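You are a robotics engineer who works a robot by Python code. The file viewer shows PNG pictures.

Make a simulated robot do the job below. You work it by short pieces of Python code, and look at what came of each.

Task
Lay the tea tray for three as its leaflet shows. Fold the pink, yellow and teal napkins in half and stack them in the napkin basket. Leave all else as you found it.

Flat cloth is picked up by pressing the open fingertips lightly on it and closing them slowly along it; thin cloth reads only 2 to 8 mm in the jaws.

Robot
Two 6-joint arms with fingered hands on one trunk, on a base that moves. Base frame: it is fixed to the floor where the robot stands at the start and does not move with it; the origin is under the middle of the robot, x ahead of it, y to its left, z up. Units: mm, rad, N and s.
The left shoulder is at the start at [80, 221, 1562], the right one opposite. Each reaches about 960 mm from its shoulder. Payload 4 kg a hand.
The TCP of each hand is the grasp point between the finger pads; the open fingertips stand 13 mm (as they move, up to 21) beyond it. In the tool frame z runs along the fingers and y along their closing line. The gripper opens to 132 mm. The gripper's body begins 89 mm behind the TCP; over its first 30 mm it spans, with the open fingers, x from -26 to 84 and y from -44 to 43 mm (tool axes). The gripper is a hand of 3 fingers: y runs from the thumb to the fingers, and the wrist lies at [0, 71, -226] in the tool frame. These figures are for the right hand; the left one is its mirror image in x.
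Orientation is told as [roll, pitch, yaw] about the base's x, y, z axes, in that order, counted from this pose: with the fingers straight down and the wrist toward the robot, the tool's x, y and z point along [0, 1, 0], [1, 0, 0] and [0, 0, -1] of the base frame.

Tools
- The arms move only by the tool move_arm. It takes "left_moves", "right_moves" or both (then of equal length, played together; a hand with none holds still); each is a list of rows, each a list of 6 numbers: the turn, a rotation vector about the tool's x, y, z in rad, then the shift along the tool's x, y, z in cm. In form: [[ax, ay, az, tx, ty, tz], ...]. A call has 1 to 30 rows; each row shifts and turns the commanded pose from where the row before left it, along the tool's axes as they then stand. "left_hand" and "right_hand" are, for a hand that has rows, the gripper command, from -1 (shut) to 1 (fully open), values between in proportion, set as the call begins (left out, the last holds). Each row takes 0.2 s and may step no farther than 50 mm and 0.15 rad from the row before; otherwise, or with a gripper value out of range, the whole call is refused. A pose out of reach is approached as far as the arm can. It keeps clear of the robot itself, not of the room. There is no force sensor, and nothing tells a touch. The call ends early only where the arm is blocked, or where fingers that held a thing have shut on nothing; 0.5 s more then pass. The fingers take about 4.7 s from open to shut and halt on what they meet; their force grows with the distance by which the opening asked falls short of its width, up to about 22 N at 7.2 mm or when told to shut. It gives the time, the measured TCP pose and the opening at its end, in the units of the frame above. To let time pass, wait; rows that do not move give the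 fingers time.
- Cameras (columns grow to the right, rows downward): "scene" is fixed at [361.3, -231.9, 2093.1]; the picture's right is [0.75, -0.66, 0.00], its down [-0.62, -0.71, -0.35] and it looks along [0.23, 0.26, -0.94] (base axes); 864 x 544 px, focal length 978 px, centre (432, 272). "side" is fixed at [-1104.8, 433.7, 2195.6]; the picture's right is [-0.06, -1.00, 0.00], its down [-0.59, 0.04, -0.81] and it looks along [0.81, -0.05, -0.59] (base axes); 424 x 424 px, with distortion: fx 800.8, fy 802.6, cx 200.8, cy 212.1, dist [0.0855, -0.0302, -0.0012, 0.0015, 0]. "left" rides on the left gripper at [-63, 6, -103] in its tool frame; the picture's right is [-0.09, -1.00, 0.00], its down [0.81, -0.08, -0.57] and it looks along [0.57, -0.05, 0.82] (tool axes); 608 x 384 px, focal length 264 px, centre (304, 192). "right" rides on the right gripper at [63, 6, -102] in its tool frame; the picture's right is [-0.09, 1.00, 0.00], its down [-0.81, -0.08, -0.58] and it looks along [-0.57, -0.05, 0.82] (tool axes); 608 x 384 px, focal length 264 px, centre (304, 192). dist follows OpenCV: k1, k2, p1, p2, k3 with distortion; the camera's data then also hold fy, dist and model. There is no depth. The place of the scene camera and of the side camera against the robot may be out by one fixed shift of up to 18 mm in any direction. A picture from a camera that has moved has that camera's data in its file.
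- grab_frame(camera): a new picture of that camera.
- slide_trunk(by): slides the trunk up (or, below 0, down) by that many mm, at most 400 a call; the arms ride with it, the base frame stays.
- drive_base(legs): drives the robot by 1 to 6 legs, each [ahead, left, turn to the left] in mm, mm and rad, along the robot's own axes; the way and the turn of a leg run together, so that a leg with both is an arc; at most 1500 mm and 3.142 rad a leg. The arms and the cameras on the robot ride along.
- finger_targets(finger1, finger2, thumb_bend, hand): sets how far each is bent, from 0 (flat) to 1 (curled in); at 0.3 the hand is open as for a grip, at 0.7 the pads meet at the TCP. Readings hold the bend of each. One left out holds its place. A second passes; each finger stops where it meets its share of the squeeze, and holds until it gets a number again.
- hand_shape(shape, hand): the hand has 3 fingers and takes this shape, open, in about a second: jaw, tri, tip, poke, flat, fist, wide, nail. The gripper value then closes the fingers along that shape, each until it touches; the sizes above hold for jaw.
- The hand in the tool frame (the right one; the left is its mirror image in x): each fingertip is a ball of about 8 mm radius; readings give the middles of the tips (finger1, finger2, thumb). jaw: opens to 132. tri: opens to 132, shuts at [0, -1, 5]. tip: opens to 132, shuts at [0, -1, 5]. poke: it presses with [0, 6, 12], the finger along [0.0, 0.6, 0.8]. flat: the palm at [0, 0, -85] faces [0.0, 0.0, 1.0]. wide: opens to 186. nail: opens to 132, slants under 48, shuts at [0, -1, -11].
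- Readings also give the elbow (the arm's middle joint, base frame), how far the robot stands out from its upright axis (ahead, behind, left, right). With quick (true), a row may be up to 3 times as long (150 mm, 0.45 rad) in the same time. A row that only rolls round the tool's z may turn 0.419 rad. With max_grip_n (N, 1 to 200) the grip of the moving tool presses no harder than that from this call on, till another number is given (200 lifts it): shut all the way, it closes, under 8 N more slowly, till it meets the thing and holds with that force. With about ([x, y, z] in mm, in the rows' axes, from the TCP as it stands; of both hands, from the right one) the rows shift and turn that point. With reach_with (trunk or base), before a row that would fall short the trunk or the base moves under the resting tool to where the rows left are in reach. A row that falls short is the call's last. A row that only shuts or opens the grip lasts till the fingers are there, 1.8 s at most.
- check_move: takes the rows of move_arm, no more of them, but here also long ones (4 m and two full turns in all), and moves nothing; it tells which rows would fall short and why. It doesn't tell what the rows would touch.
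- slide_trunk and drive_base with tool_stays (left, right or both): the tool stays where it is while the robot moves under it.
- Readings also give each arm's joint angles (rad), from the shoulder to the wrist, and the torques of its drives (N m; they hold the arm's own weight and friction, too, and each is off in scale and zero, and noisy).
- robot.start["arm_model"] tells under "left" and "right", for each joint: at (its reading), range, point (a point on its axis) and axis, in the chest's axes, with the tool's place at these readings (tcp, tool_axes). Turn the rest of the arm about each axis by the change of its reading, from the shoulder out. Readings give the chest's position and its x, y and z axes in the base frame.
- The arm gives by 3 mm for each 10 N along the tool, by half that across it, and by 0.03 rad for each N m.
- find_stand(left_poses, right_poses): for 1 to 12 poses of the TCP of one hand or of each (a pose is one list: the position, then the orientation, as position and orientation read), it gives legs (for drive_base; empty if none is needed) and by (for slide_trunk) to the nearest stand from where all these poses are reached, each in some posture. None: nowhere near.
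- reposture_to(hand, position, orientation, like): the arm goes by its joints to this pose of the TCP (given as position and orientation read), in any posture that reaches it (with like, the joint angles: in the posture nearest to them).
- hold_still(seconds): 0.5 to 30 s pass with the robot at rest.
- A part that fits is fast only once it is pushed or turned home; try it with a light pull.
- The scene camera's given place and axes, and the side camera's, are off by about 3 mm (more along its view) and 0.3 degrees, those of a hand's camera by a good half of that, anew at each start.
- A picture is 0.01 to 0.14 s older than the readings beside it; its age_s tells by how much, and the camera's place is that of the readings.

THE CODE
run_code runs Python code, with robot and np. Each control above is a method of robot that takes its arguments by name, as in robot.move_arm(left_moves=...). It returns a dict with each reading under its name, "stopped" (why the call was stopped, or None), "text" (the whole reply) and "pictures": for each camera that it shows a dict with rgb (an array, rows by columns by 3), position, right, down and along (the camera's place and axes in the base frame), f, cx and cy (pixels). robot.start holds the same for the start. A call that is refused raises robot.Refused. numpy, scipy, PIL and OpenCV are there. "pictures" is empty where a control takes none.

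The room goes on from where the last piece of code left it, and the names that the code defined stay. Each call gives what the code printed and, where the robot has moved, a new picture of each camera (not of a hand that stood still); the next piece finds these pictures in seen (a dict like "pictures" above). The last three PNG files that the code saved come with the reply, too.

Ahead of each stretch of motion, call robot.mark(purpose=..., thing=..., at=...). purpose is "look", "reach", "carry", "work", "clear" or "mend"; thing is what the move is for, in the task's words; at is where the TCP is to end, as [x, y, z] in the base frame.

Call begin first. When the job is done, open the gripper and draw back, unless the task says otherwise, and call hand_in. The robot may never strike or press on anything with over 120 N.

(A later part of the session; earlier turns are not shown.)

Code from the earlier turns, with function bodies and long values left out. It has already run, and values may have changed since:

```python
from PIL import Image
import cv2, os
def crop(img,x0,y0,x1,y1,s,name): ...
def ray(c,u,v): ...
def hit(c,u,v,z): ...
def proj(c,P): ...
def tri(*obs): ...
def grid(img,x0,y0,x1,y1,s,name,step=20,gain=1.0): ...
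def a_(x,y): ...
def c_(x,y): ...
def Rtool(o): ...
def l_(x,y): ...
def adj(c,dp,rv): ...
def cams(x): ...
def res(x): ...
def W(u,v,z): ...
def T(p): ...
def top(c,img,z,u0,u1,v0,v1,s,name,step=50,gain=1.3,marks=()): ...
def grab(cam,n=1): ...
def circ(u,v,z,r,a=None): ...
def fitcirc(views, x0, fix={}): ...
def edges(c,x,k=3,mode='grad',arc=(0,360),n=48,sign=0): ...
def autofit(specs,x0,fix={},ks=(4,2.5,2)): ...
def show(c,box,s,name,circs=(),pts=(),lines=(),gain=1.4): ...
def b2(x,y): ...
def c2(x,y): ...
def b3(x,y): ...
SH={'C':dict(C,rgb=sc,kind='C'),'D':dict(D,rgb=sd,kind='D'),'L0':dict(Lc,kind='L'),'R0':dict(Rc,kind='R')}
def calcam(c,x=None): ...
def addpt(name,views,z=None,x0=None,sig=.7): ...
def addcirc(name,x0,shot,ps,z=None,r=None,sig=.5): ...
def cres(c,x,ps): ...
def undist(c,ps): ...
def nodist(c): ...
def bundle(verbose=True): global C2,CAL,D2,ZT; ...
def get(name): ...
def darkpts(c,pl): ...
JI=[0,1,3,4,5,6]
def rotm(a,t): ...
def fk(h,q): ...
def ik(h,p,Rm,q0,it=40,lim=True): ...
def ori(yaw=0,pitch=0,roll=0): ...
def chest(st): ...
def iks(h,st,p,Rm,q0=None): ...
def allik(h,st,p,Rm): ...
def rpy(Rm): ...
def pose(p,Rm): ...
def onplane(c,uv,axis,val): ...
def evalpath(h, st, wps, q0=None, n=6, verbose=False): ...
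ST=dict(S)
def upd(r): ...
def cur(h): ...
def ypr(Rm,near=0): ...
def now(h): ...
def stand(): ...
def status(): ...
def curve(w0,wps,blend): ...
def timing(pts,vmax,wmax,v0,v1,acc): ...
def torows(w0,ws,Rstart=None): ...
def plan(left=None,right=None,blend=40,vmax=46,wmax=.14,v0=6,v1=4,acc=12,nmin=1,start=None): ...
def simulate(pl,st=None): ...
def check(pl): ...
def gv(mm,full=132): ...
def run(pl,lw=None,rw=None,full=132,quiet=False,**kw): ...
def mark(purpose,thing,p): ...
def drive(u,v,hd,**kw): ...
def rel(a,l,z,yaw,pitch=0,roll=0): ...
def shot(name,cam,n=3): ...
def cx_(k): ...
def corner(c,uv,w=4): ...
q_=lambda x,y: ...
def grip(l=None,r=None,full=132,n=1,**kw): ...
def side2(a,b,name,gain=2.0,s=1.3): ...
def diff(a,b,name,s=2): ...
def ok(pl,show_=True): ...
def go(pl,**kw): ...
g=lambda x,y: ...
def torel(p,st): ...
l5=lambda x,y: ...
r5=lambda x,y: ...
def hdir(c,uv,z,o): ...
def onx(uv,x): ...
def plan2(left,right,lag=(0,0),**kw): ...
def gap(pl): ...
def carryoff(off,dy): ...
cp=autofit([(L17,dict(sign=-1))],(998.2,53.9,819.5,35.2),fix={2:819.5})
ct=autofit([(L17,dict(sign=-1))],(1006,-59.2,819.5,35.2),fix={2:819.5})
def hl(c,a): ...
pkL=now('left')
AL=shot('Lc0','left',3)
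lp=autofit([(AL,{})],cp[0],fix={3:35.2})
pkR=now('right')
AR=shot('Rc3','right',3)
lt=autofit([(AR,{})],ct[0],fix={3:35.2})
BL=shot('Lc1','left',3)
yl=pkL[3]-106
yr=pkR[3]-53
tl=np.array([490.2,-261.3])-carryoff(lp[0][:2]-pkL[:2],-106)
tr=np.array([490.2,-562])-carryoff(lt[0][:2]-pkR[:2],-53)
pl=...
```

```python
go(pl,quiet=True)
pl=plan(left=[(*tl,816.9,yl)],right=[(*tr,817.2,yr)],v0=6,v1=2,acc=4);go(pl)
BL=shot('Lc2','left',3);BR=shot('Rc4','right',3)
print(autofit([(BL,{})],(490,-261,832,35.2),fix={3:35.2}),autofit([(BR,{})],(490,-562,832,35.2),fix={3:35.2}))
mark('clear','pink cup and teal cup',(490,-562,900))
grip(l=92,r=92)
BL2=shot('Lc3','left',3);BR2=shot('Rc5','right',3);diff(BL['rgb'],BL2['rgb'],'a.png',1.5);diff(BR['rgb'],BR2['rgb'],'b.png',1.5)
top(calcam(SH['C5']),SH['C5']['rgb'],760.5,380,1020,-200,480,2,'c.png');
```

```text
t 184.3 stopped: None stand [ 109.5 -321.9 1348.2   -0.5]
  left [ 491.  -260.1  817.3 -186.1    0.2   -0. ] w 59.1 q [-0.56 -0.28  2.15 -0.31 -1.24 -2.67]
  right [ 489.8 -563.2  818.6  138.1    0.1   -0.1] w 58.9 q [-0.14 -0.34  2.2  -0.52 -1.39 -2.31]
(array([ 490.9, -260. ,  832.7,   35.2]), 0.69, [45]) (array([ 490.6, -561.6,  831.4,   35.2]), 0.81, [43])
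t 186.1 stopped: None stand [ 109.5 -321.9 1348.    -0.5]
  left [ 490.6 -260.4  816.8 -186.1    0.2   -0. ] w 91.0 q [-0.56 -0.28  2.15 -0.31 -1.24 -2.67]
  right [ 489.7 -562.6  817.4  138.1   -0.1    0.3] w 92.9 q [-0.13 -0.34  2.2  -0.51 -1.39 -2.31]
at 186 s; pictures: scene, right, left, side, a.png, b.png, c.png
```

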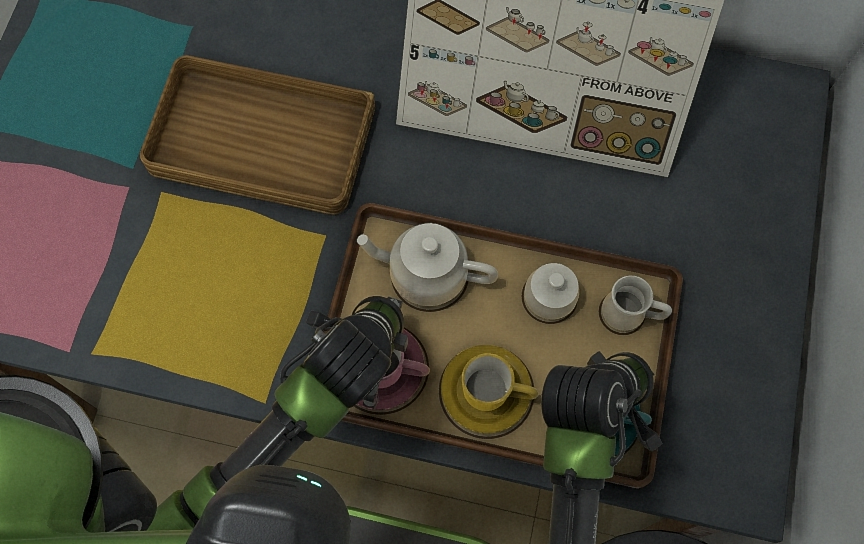

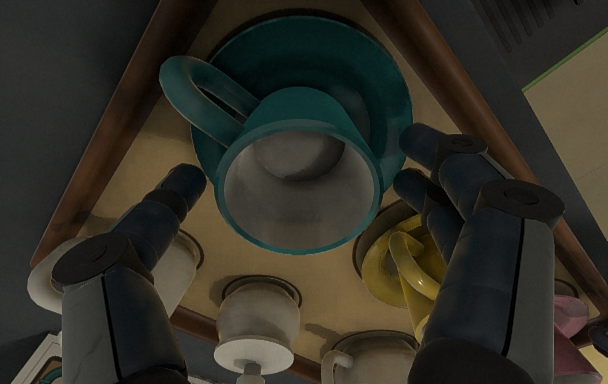

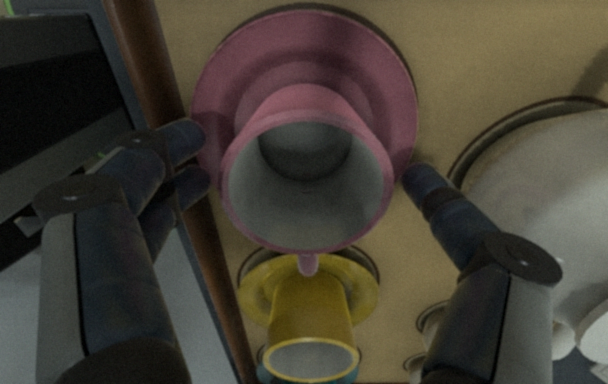

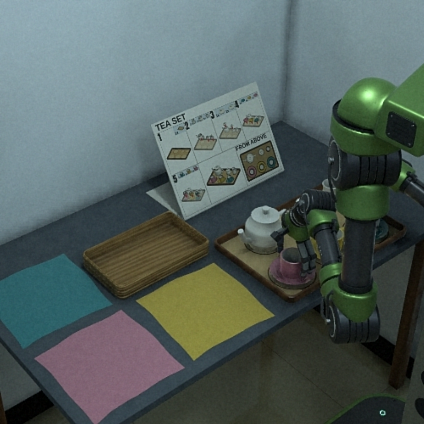

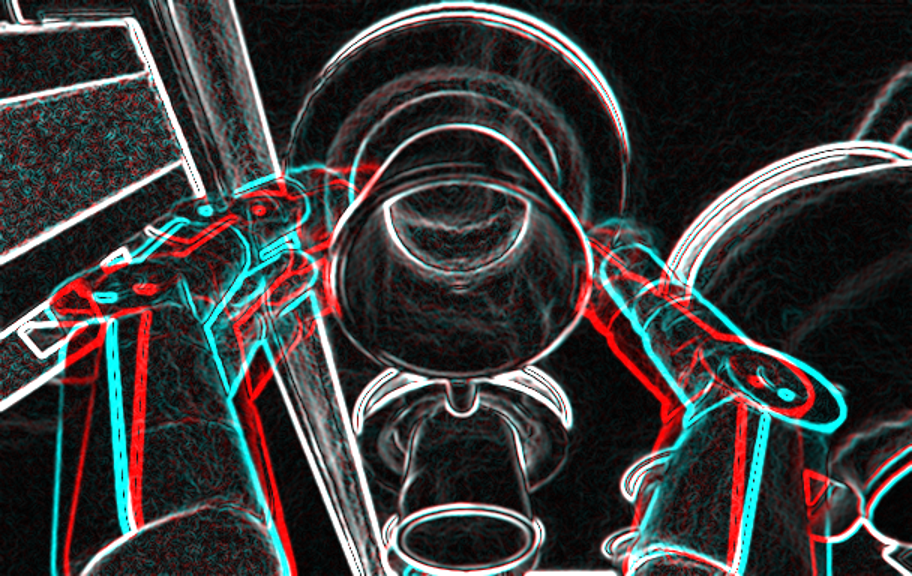

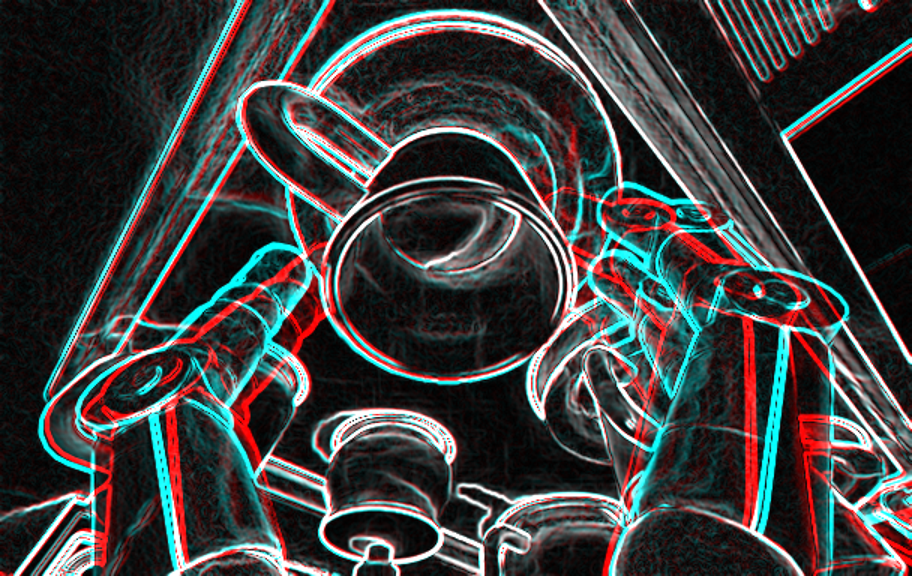

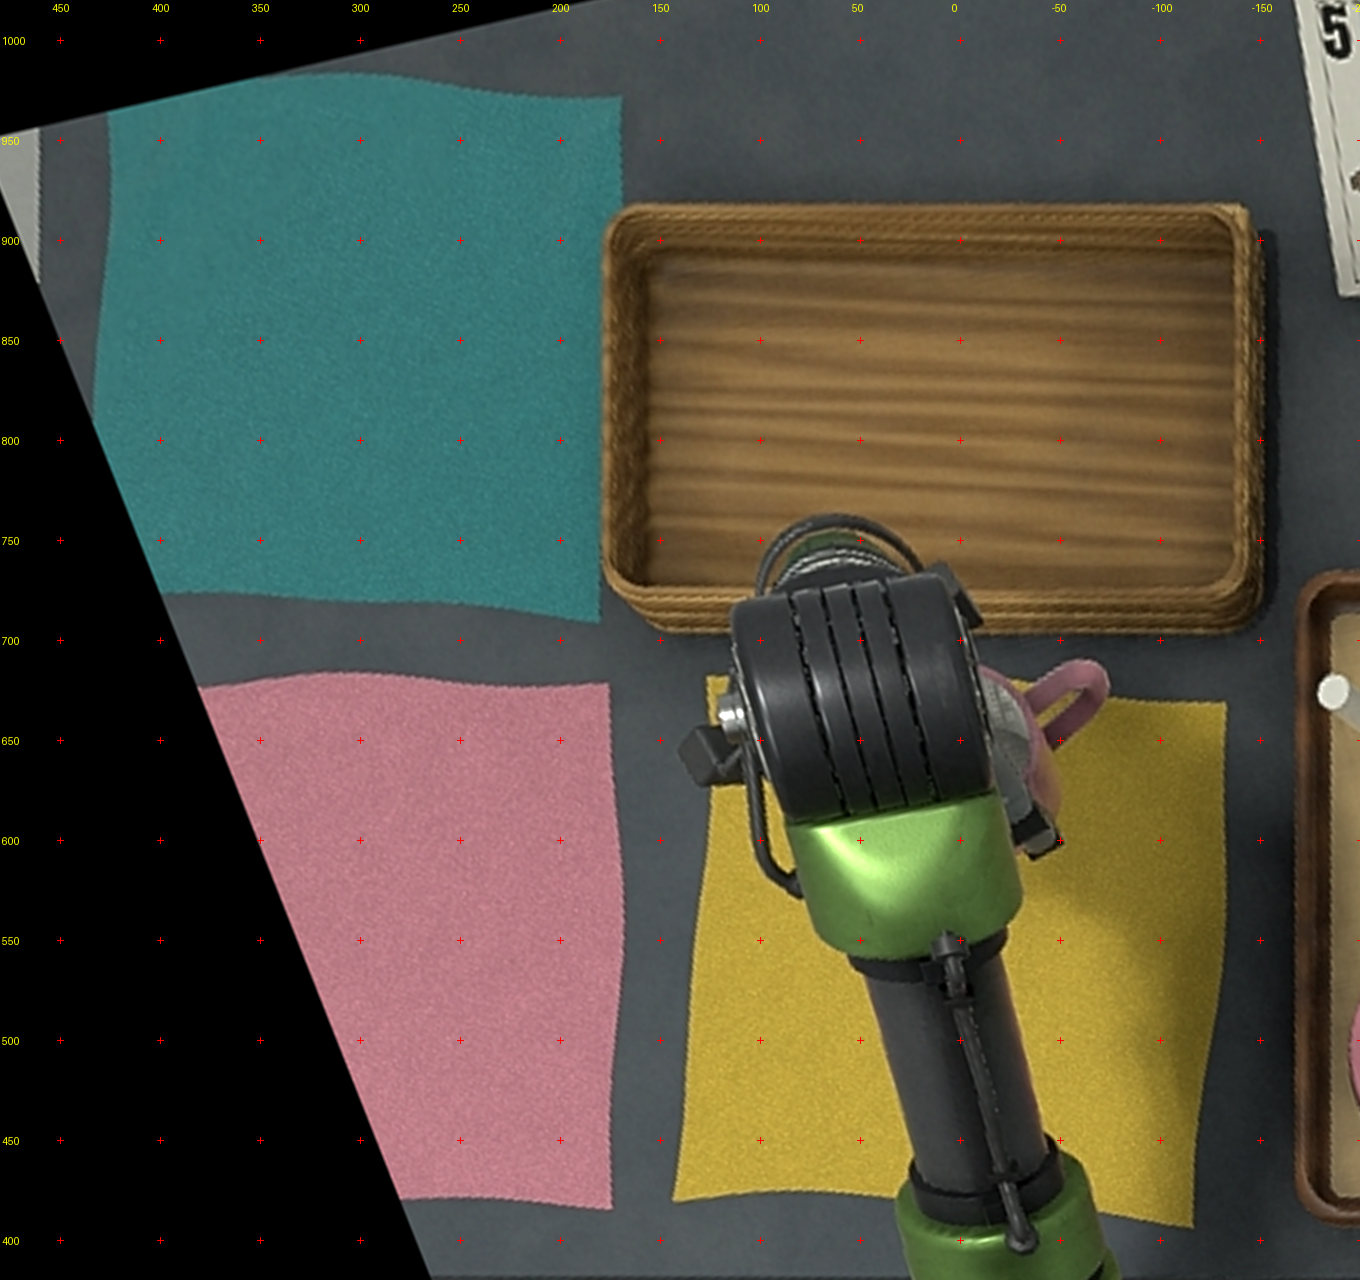

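```python
D6=shot('D6','side',8);C6=shot('C6','scene',4)
def topimg(c,z,u0=380,u1=1020,v0=-200,v1=480,s=2): return top(c,c['rgb'],z,u0,u1,v0,v1,s,None)
def cmask(im,col):
    h=cv2.cvtColor(cv2.GaussianBlur(im,(0,0),1),cv2.COLOR_RGB2HSV).astype(int);H,Sa,Va=h[...,0],h[...,1],h[...,2]
    if col=='pink': return ((H>150)|(H<5))&(Sa>45)&(Va>45)
    if col=='yellow': return (H>20)&(H<40)&(Sa>110)&(Va>50)
    if col=='teal': return (H>80)&(H<100)&(Sa>105)&(Va>35)
def spans(c,col,vs,z=760.5,rng=(380,1020)):
    m=cmask(topimg(c,z),col);out=[]
    for v in vs:
        i=np.nonzero(m[:,int((480-v)*2)])[0];u=1020-i/2;u=u[(u>rng[0])&(u<rng[1])]
        out.append((v,u.min(),u.max(),(u.min()+u.max())/2) if len(u) else None)
    return np.array([o for o in out if o])
def spansv(c,col,us,z=760.5):
    m=cmask(topimg(c,z),col);out=[]
    for u in us:
        i=np.nonzero(m[int((1020-u)*2)])[0];v=480-i/2;v=v[v>-160];out.append((u,v.min(),v.max(),(v.min()+v.max())/2))
    return np.array(out)
print('pink D\n',spans(D6,'pink',[185,210,250,300,350,395,420]),'\nC\n',spans(C6,'pink',[185,210,250]),'\n',spansv(D6,'pink',[440,550,660]))
print('yellow C\n',spans(C6,'yellow',[-110,-90,-40,0,40,90,115],rng=(380,695)),'\n',spansv(C6,'yellow',[440,550,660]))
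R4=calcam(SH['R4'])
print('teal D\n',spans(D6,'teal',[190,210,250,300,350]),'\nR4\n',spans(R4,'teal',[210,250,300,350,395,420]),'\n',spansv(D6,'teal',[740,790]),spansv(C6,'teal',[850,940]))
L2=calcam(SH['L2']);R16=calcam(SH['R16'])
ims=[top(c,c['rgb'],z,680,930,-180,190,1.8,n,gain=g_) for c,z,n,g_ in[(L2,802,'a1.png',1.6),(R16,802,'a2.png',2.2),(C6,802,'a3.png',1.4),(L2,765,'a4.png',1.6),(R16,765,'a5.png',2.2),(C6,765,'a6.png',1.4)]]
A_=[np.array(Image.open('a%d.png'%i)) for i in range(1,7)]
Image.fromarray(np.hstack([np.vstack(A_[:3]),np.vstack(A_[3:])])).save('a.png')
for i in range(1,7): os.remove('a%d.png'%i)
```

```text
pink D
 [[185.   420.   673.5  546.75]
 [210.   423.5  672.   547.75]
 [250.   425.   674.   549.5 ]
 [300.   423.5  679.   551.25]
 [350.   425.   676.5  550.75]
 [395.   422.   671.   546.5 ]
 [420.   416.   670.5  543.25]] 
C
 [[185.   416.   678.5  547.25]
 [210.   418.5  677.5  548.  ]
 [250.   421.5  679.   550.25]] 
 [[440.   179.   429.5  304.25]
 [550.   172.5  429.   300.75]
 [660.   179.5  431.   305.25]]
yellow C
 [[-110.    407.    669.5   538.25]
 [ -90.    411.    670.5   540.75]
 [ -40.    418.    678.5   548.25]
 [   0.    419.5   683.    551.25]
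 [  40.    422.    683.    552.5 ]
 [  90.    425.    681.5   553.25]
 [ 115.    423.    682.5   552.75]] 
 [[ 440.  -116.5  140.5   12. ]
 [ 550.  -132.5  132.5    0. ]
 [ 660.  -132.5  125.5   -3.5]]
teal D
 [[190.   707.5  974.   840.75]
 [210.   709.5  974.5  842.  ]
 [250.   715.   979.5  847.25]
 [300.   716.5  986.   851.25]
 [350.   720.5  985.5  853.  ]] 
R4
 [[210.   715.5  970.   842.75]
 [250.   720.   974.5  847.25]
 [300.   812.5  982.   897.25]
 [350.   779.   979.5  879.25]
 [395.   850.5  977.   913.75]
 [420.   843.5  976.5  910.  ]] 
 [[740.   177.5  440.5  309.  ]
 [790.   173.   436.5  304.75]] [[850.  181.5 429.5 305.5]
 [940.  170.5 423.5 297. ]]
at 186 s; pictures: a.png
```

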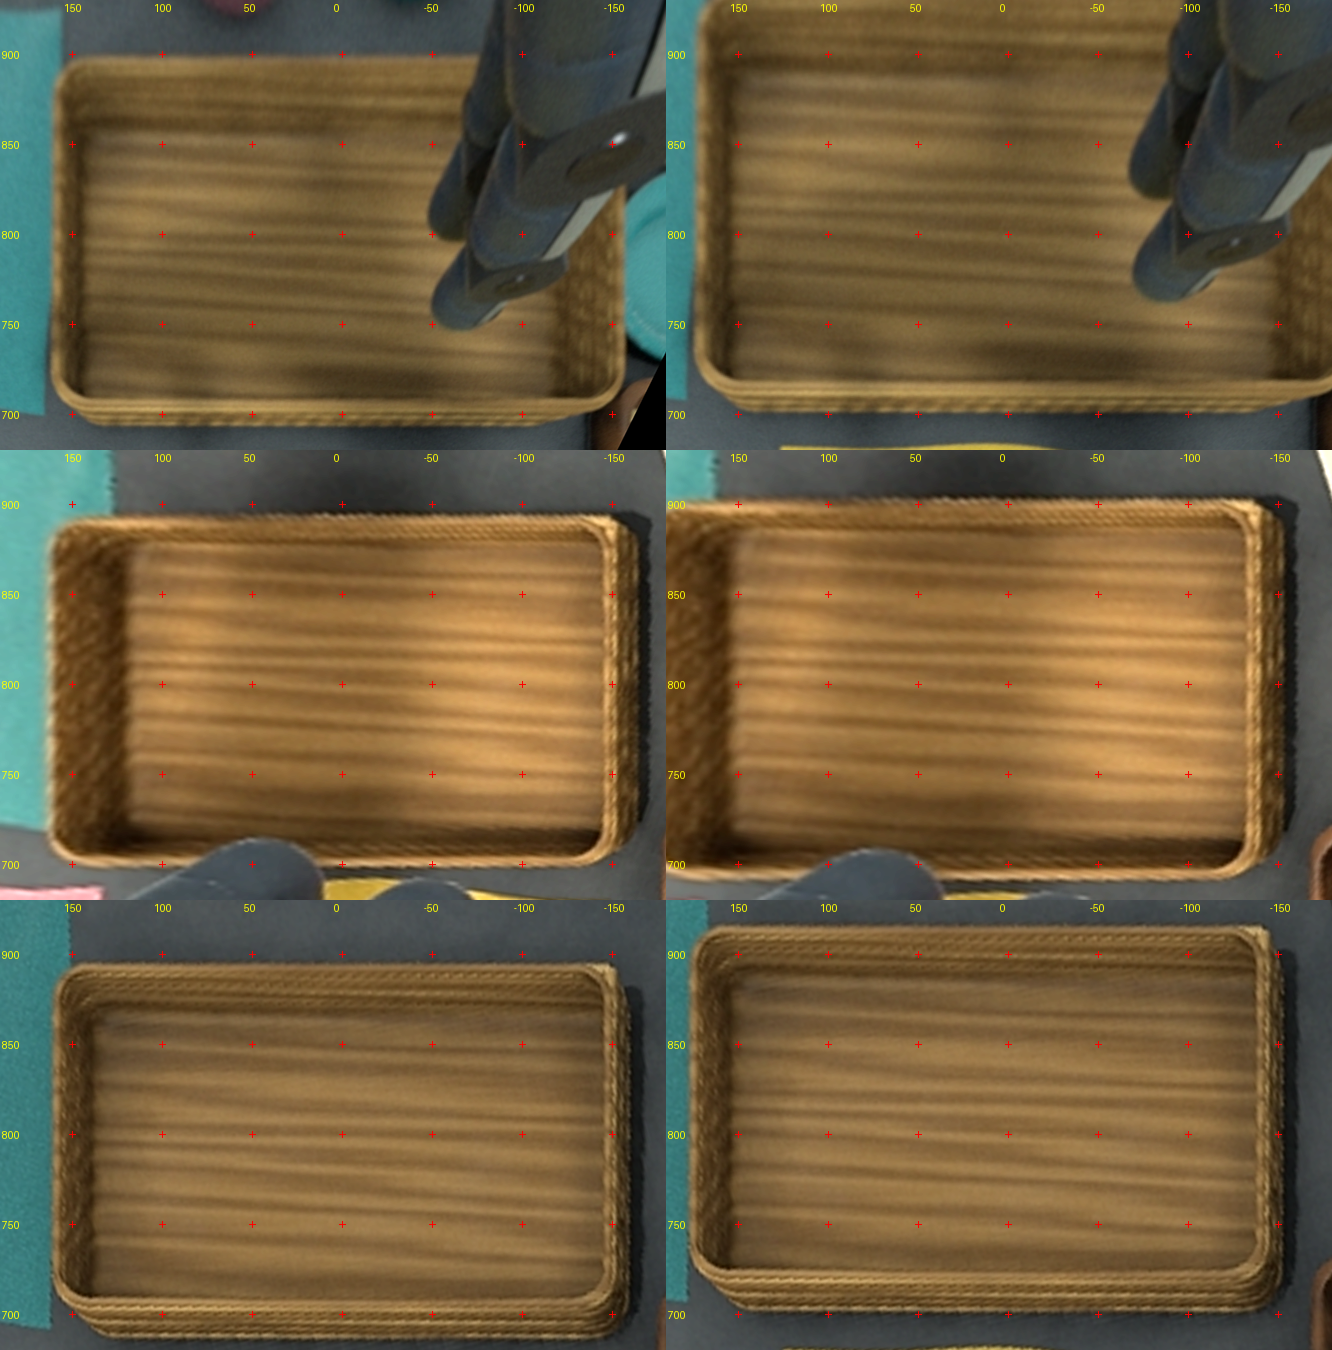

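```python
def both(st,pts,hw=95,toe=3):
    return [evalpath(h,st,[(p[0],p[1]+s*hw,p[2],-s*(180-toe),p[3] if len(p)>3 else 0) for p in pts])[0] for h,s in(('left',1),('right',-1))]
for zc in(1348,1400):
  for v in(260,280,300):
    print(zc,v,'pink',both((100,v,zc,0),[(547,302,915),(547,302,771),(547,302,940),(700,v+3,940)]),'teal',both((100,v,zc,0),[(847,302,850),(847,302,771),(847,302,940),(730,v+3,940)]))
  for v in(3,25,45):
    print(zc,v,'basket',both((100,v,zc,0),[(725,3,940),(725,3,880),(850,3,790),(850,3,850)]),'yellow',both((100,v,zc,0),[(547,2,850),(547,2,771),(547,2,940)]))
N1=(100,280,1348,0)
wl=rel(*torel((546.5,397.5,915,-177),N1));wr=rel(*torel((548,207.5,915,177),N1));print(wl,wr)
pl=plan(left=[(490.6,-260.4,885,-186),wl],right=[(489.7,-562.6,885,138),wr],blend=30,vmax=40,acc=10);simulate(pl);print(ok(pl),gap(pl));print(pl['left']['ws'][:,:4].round())
```

```text
1348 260 pink [0.12, 0.14] teal [0.06, 0.14]
1348 280 pink [0.13, 0.14] teal [0.09, 0.14]
1348 300 pink [0.13, 0.14] teal [0.12, 0.13]
1348 3 basket [0.13, 0.13] yellow [0.21, 0.21]
1348 25 basket [0.17, 0.09] yellow [0.26, 0.16]
1348 45 basket [0.2, 0.06] yellow [0.3, 0.12]
1400 260 pink [0.15, 0.17] teal [-11.08, -4.85]
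1400 280 pink [0.16, 0.17] teal [-4.81, -1.49]
1400 300 pink [0.16, 0.17] teal [-4.83, -17.37]
1400 3 basket [-4.87, -1.02] yellow [0.26, 0.26]
1400 25 basket [-1.05, 0.06] yellow [0.31, 0.2]
1400 45 basket [-4.91, 0.08] yellow [0.35, 0.15]
(np.float64(557.0557587991365), np.float64(-208.6007409537184), 915.0, np.float64(-177.53391248140204), 0, 0) (np.float64(556.7851984606904), np.float64(-398.60646928079615), 915.0, np.float64(176.46608751859796), 0, 0)
left 10 rows; margins [0.34, 0.33, 0.31, 0.29, 0.25, 0.23, 0.21, 0.19, 0.19, 0.18] max dq 0.06 q end [-0.35 -0.06  2.26 -0.25 -1.54 -2.82]
right 10 rows; margins [0.34, 0.3, 0.24, 0.22, 0.24, 0.27, 0.3, 0.33, 0.3, 0.28] max dq 0.08 q end [-0.47 -0.02  2.2  -0.33 -1.56 -2.72]
True [263, 263, 261, 242, 225, 212, 200, 191, 185, 182]
[[ 491. -260.  823. -186.]
 [ 491. -260.  834. -186.]
 [ 491. -260.  850. -186.]
 [ 492. -259.  870. -186.]
 [ 504. -250.  890. -184.]
 [ 521. -237.  899. -182.]
 [ 535. -226.  905. -180.]
 [ 546. -217.  910. -179.]
 [ 553. -212.  913. -178.]
 [ 557. -209.  915. -178.]]
at 186 s; pictures: scene, side
```

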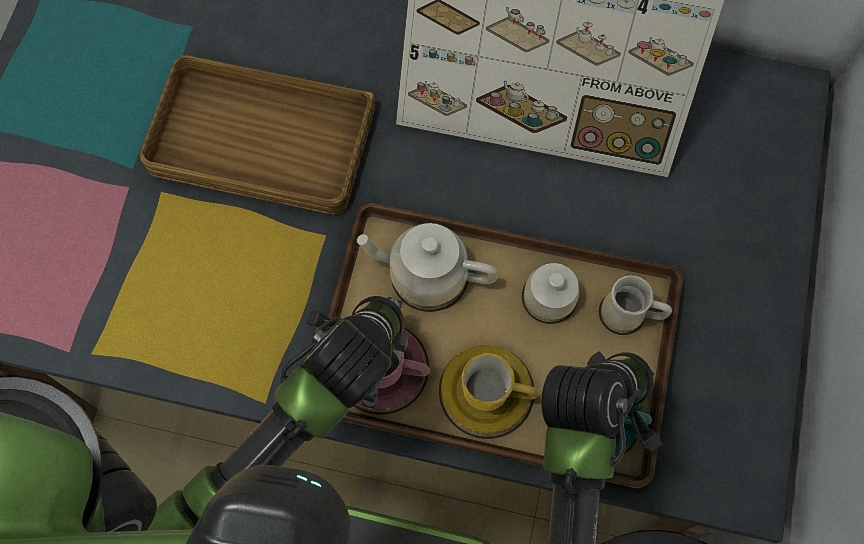

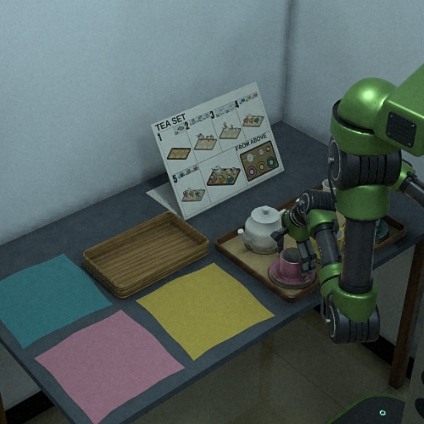

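```python
wl=rel(*torel((546.5,397.5,920,-177),N1));wr=rel(*torel((548,207.5,920,177),N1))
pl=plan(left=[(490.6,-260.4,885,-186),wl],right=[(489.7,-562.6,885,138),wr],blend=30,vmax=40,acc=10)
mark('reach','pink napkin',(548,207.5,771))
go(pl,quiet=True)
drive(100,280,0)
C7=shot('C7','scene',5);L7=shot('L7','left',4);R7=shot('R7b','right',4)
top(C7,C7['rgb'],800,390,760,-680,-150,2.6,'a.png')
top(L7,L7['rgb'],760.5,380,720,140,470,2.5,'b.png',gain=1.5);top(R7,R7['rgb'],760.5,380,720,140,470,2.5,'c.png',gain=1.8);
```

```text
[-12.284739241920464, 601.8864490032604, 0.009318530717958629]
t 192.3 stopped: None stand [ 105.1  273.2 1348.1   -0.8]
  left [ 552.2  388.1  919.7 -178.    -0.2   -0.1] w 91.0 q [-0.33 -0.06  2.27 -0.24 -1.55 -2.84]
  right [551.2 197.3 919.8 175.9   0.1  -0.1] w 93.2 q [-0.49 -0.    2.21 -0.34 -1.58 -2.71]
at 192 s; pictures: scene, right, left, side, a.png, b.png, c.png
```

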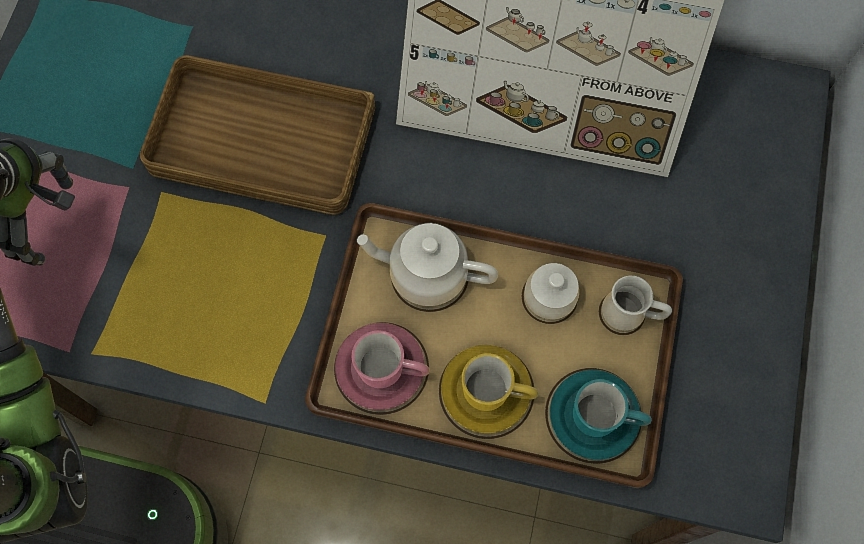

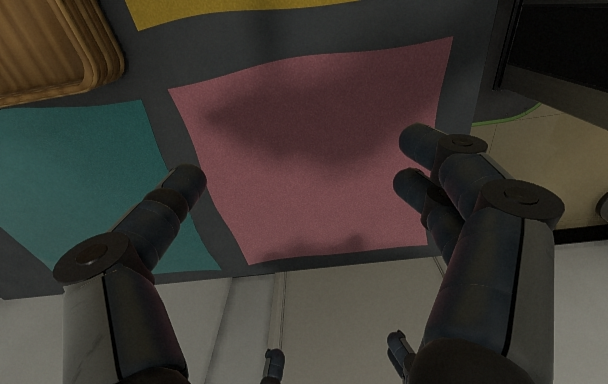

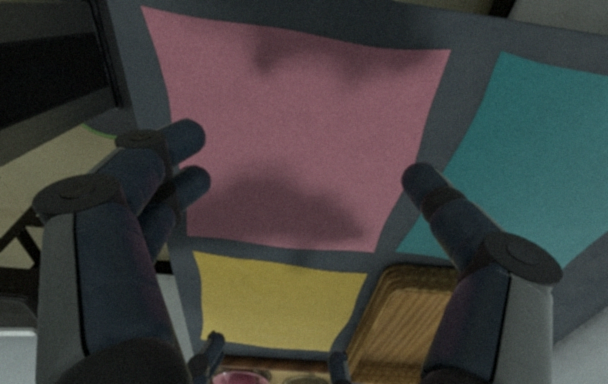

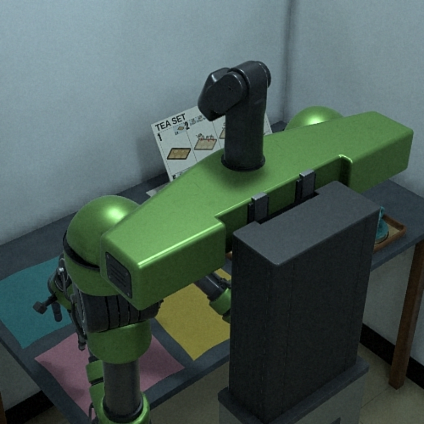

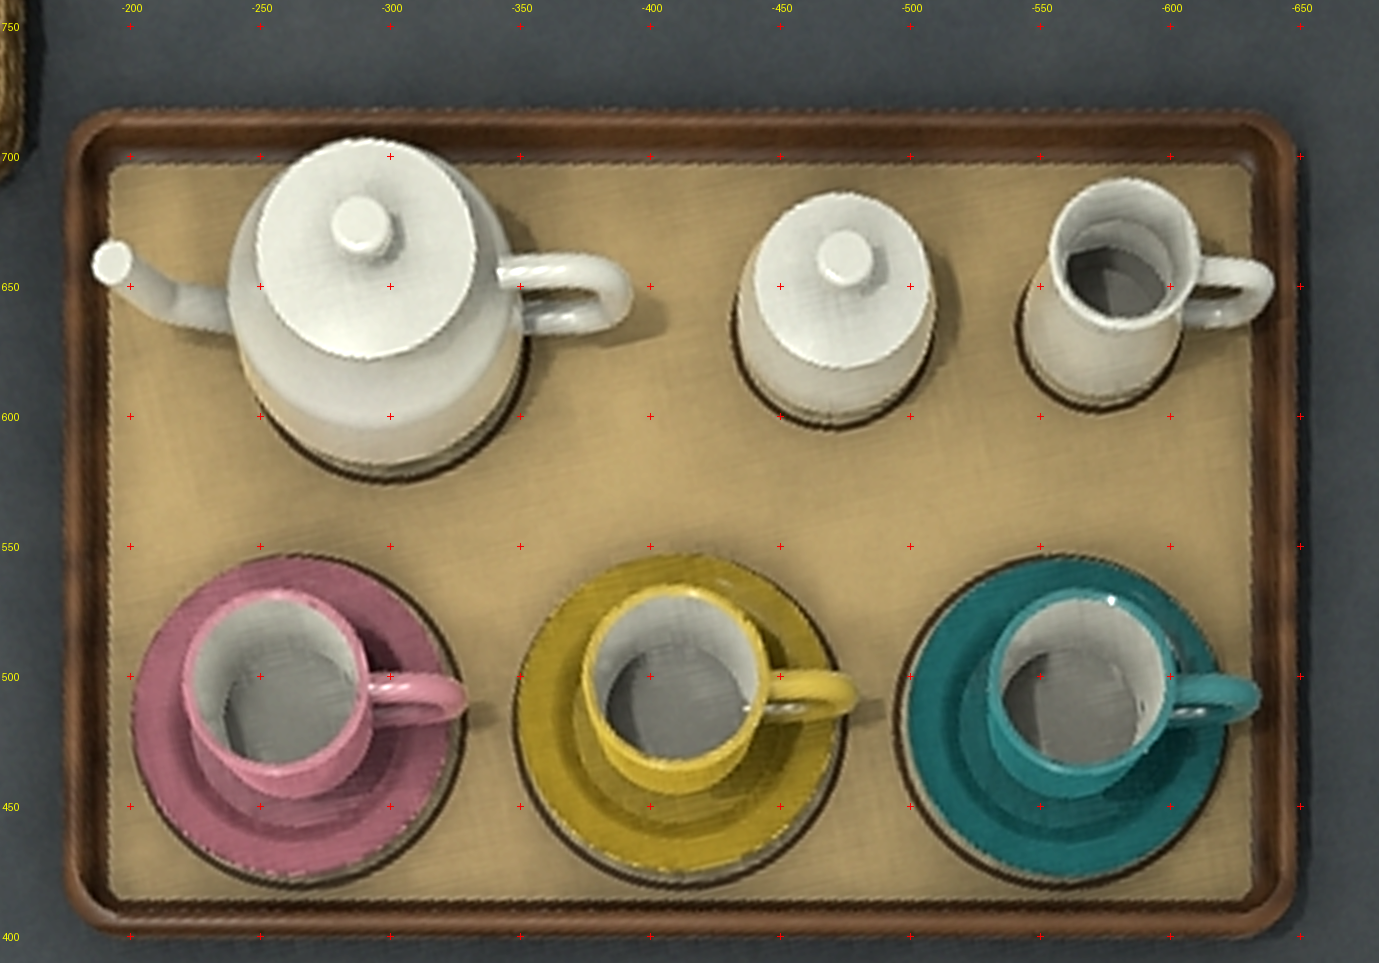

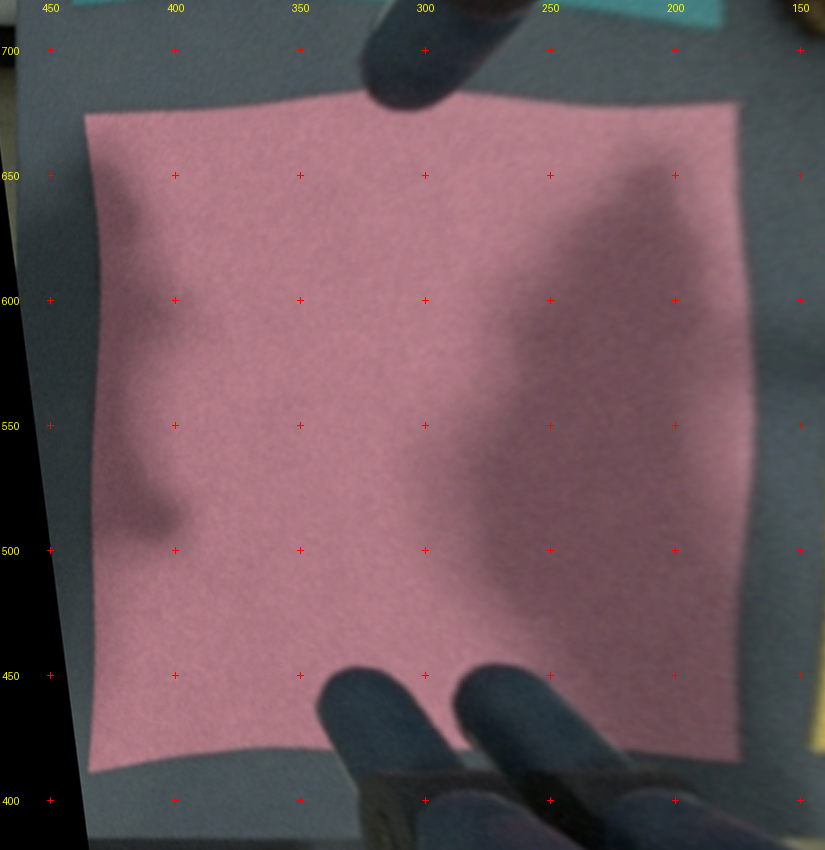

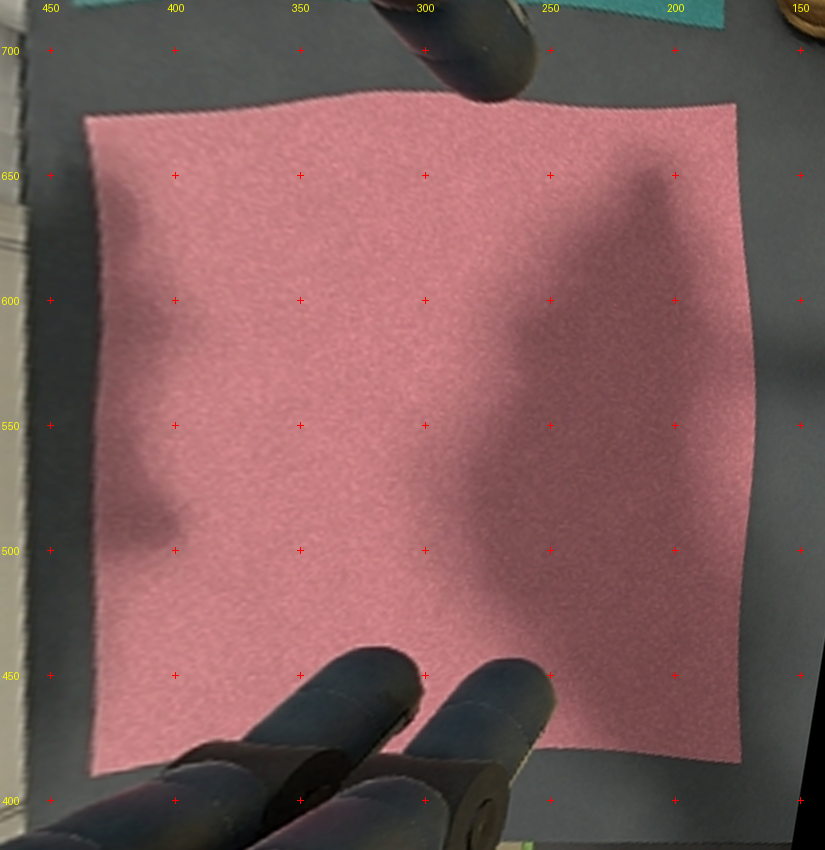

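```python
def two(ul,vl,ur,vr,z,pitch=-0.7,toe=2.5): return (ul,vl,z,-180+toe,pitch),(ur,vr,z,180-toe,pitch)
def tq(): return {h:np.array(ST[h+'_joint torques'])[JI].round(1).tolist() for h in('left','right')}
def tips(h):
    p,Rm=cur(h);return (T(np.array(ST[h+'_fingertips'])@Rm.T)+p).round(1)
a,b=two(546.5,398,548,208,779)
pl=plan(left=[a],right=[b],vmax=24,acc=6,v1=3);simulate(pl);go(pl,lw=46,rw=46,max_grip_n=200);print(tq())
a,b=two(546.5,398,548,208,771)
pl=plan(left=[a],right=[b],vmax=3,acc=3,v0=3,v1=2);go(pl);print(tq());print(tips('left'),tips('right'))
```

```text
left 9 rows; margins [0.17, 0.18, 0.19, 0.21, 0.22, 0.24, 0.25, 0.26, 0.26] max dq 0.07 q end [-0.31 -0.2   1.97 -0.25 -1.14 -2.74]
right 9 rows; margins [0.3, 0.31, 0.33, 0.35, 0.38, 0.4, 0.41, 0.42, 0.43] max dq 0.06 q end [-0.51 -0.12  1.89 -0.36 -1.19 -2.57]
t 194.8 stopped: None stand [ 105.1  273.2 1348.    -0.8]
  left [ 546.6  399.   778.2 -177.6   -0.8   -0.1] w 46.2 q [-0.31 -0.2   1.97 -0.25 -1.13 -2.75]
  right [547.8 208.4 779.  177.5  -0.6  -0.1] w 46.7 q [-0.51 -0.11  1.9  -0.36 -1.19 -2.57]
{'left': [-0.1, 5.2, 9.6, -0.2, 0.5, 0.1], 'right': [0.4, 8.1, 10.2, -0.1, 0.7, -0.3]}
t 195.7 stopped: None stand [ 105.1  273.3 1348.4   -0.8]
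  left [ 546.3  398.5  774.7 -177.6   -0.6    0.1] w 46.7 q [-0.31 -0.2   1.96 -0.26 -1.12 -2.74]
  right [548.4 208.6 774.1 177.5  -0.3  -0.1] w 46.7 q [-0.51 -0.11  1.88 -0.36 -1.17 -2.56]
{'left': [-1.2, 3.5, 6.3, 0.8, 0.5, 0.3], 'right': [0.4, 6.6, 6.1, 0.4, 0.4, -0.2]}
[[513.9 409.5 770.4]
 [516.3 384.6 770.5]
 [578.5 399.7 770.7]] [[516.5 197.8 769. ]
 [517.6 222.8 769.8]
 [580.2 207.6 769.6]]
at 196 s; pictures: scene, right, left, side
```

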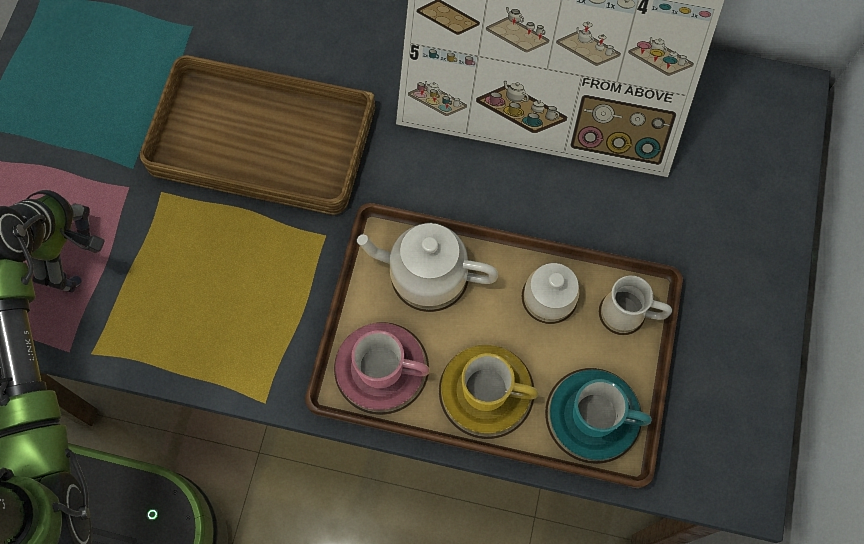

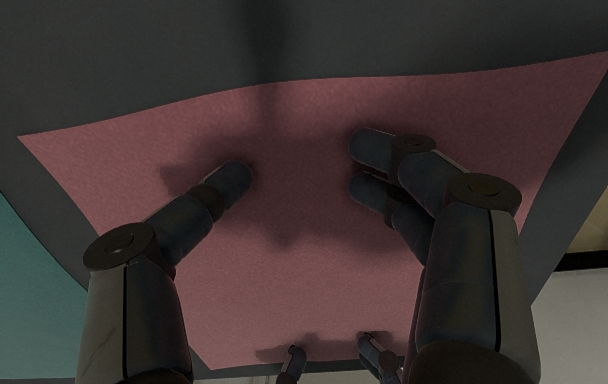

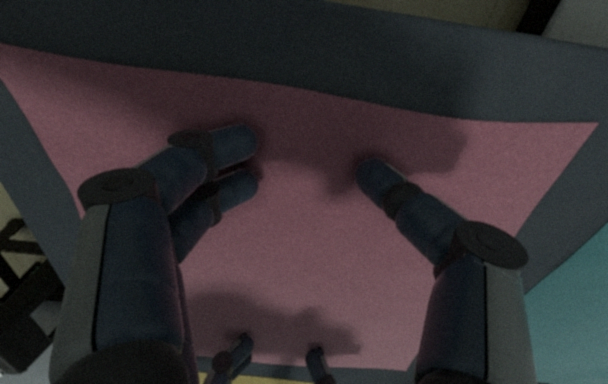

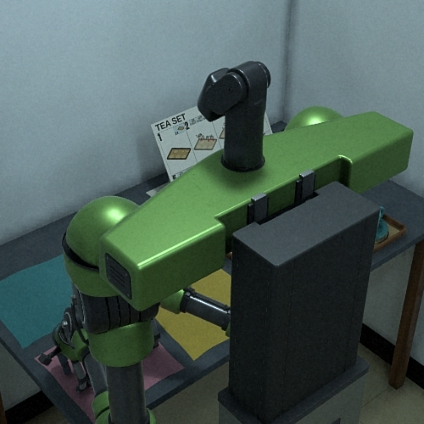

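```python
mark('work','pink napkin',(548,208,774))
grip(l=0,r=0);print(tq());print(tips('left'),tips('right'))
L8=shot('L8b','left',3);R8=shot('R8b','right',3)
def pair(name='a.png',g=(1.7,2.0),s=1.25):
    a=grab('left',3)['rgb'];b=grab('right',3)['rgb']
    im=np.hstack([np.clip(a*float(g[0]),0,255),np.clip(b*float(g[1]),0,255)]).astype(np.uint8);Image.fromarray(im).resize((int(1216*s),int(384*s)),Image.BICUBIC).save(name)
show(R8,(0,0,608,384),2.3,'a.png',gain=2);show(L8,(0,0,608,384),2.3,'b.png',gain=1.8)
```

```text
t 198.7 stopped: stopped in row 1 (right hand): the held thing left the tool; the commanded pose is now the measured one stand [ 105.1  273.2 1348.1   -0.8]
  left [ 546.6  397.2  772.5 -177.6   -0.7   -0.1] w 10.0 q [-0.31 -0.2   1.95 -0.26 -1.12 -2.74]
  right [548.2 208.4 775.  177.5  -0.5  -0.1] w 0.0 q [-0.51 -0.11  1.88 -0.36 -1.18 -2.57]
{'left': [0.6, 3.6, 8.3, -0.1, -0.0, -0.1], 'right': [0.6, 8.3, 7.1, -0.0, 1.0, -0.3]}
[[539.9 409.2 771.8]
 [547.  385.2 769.6]
 [553.3 398.  773.5]] [[540.3 195.8 769.2]
 [547.5 220.2 768.8]
 [558.7 208.4 771.5]]
at 199 s; pictures: scene, right, left, side, a.png, b.png
```

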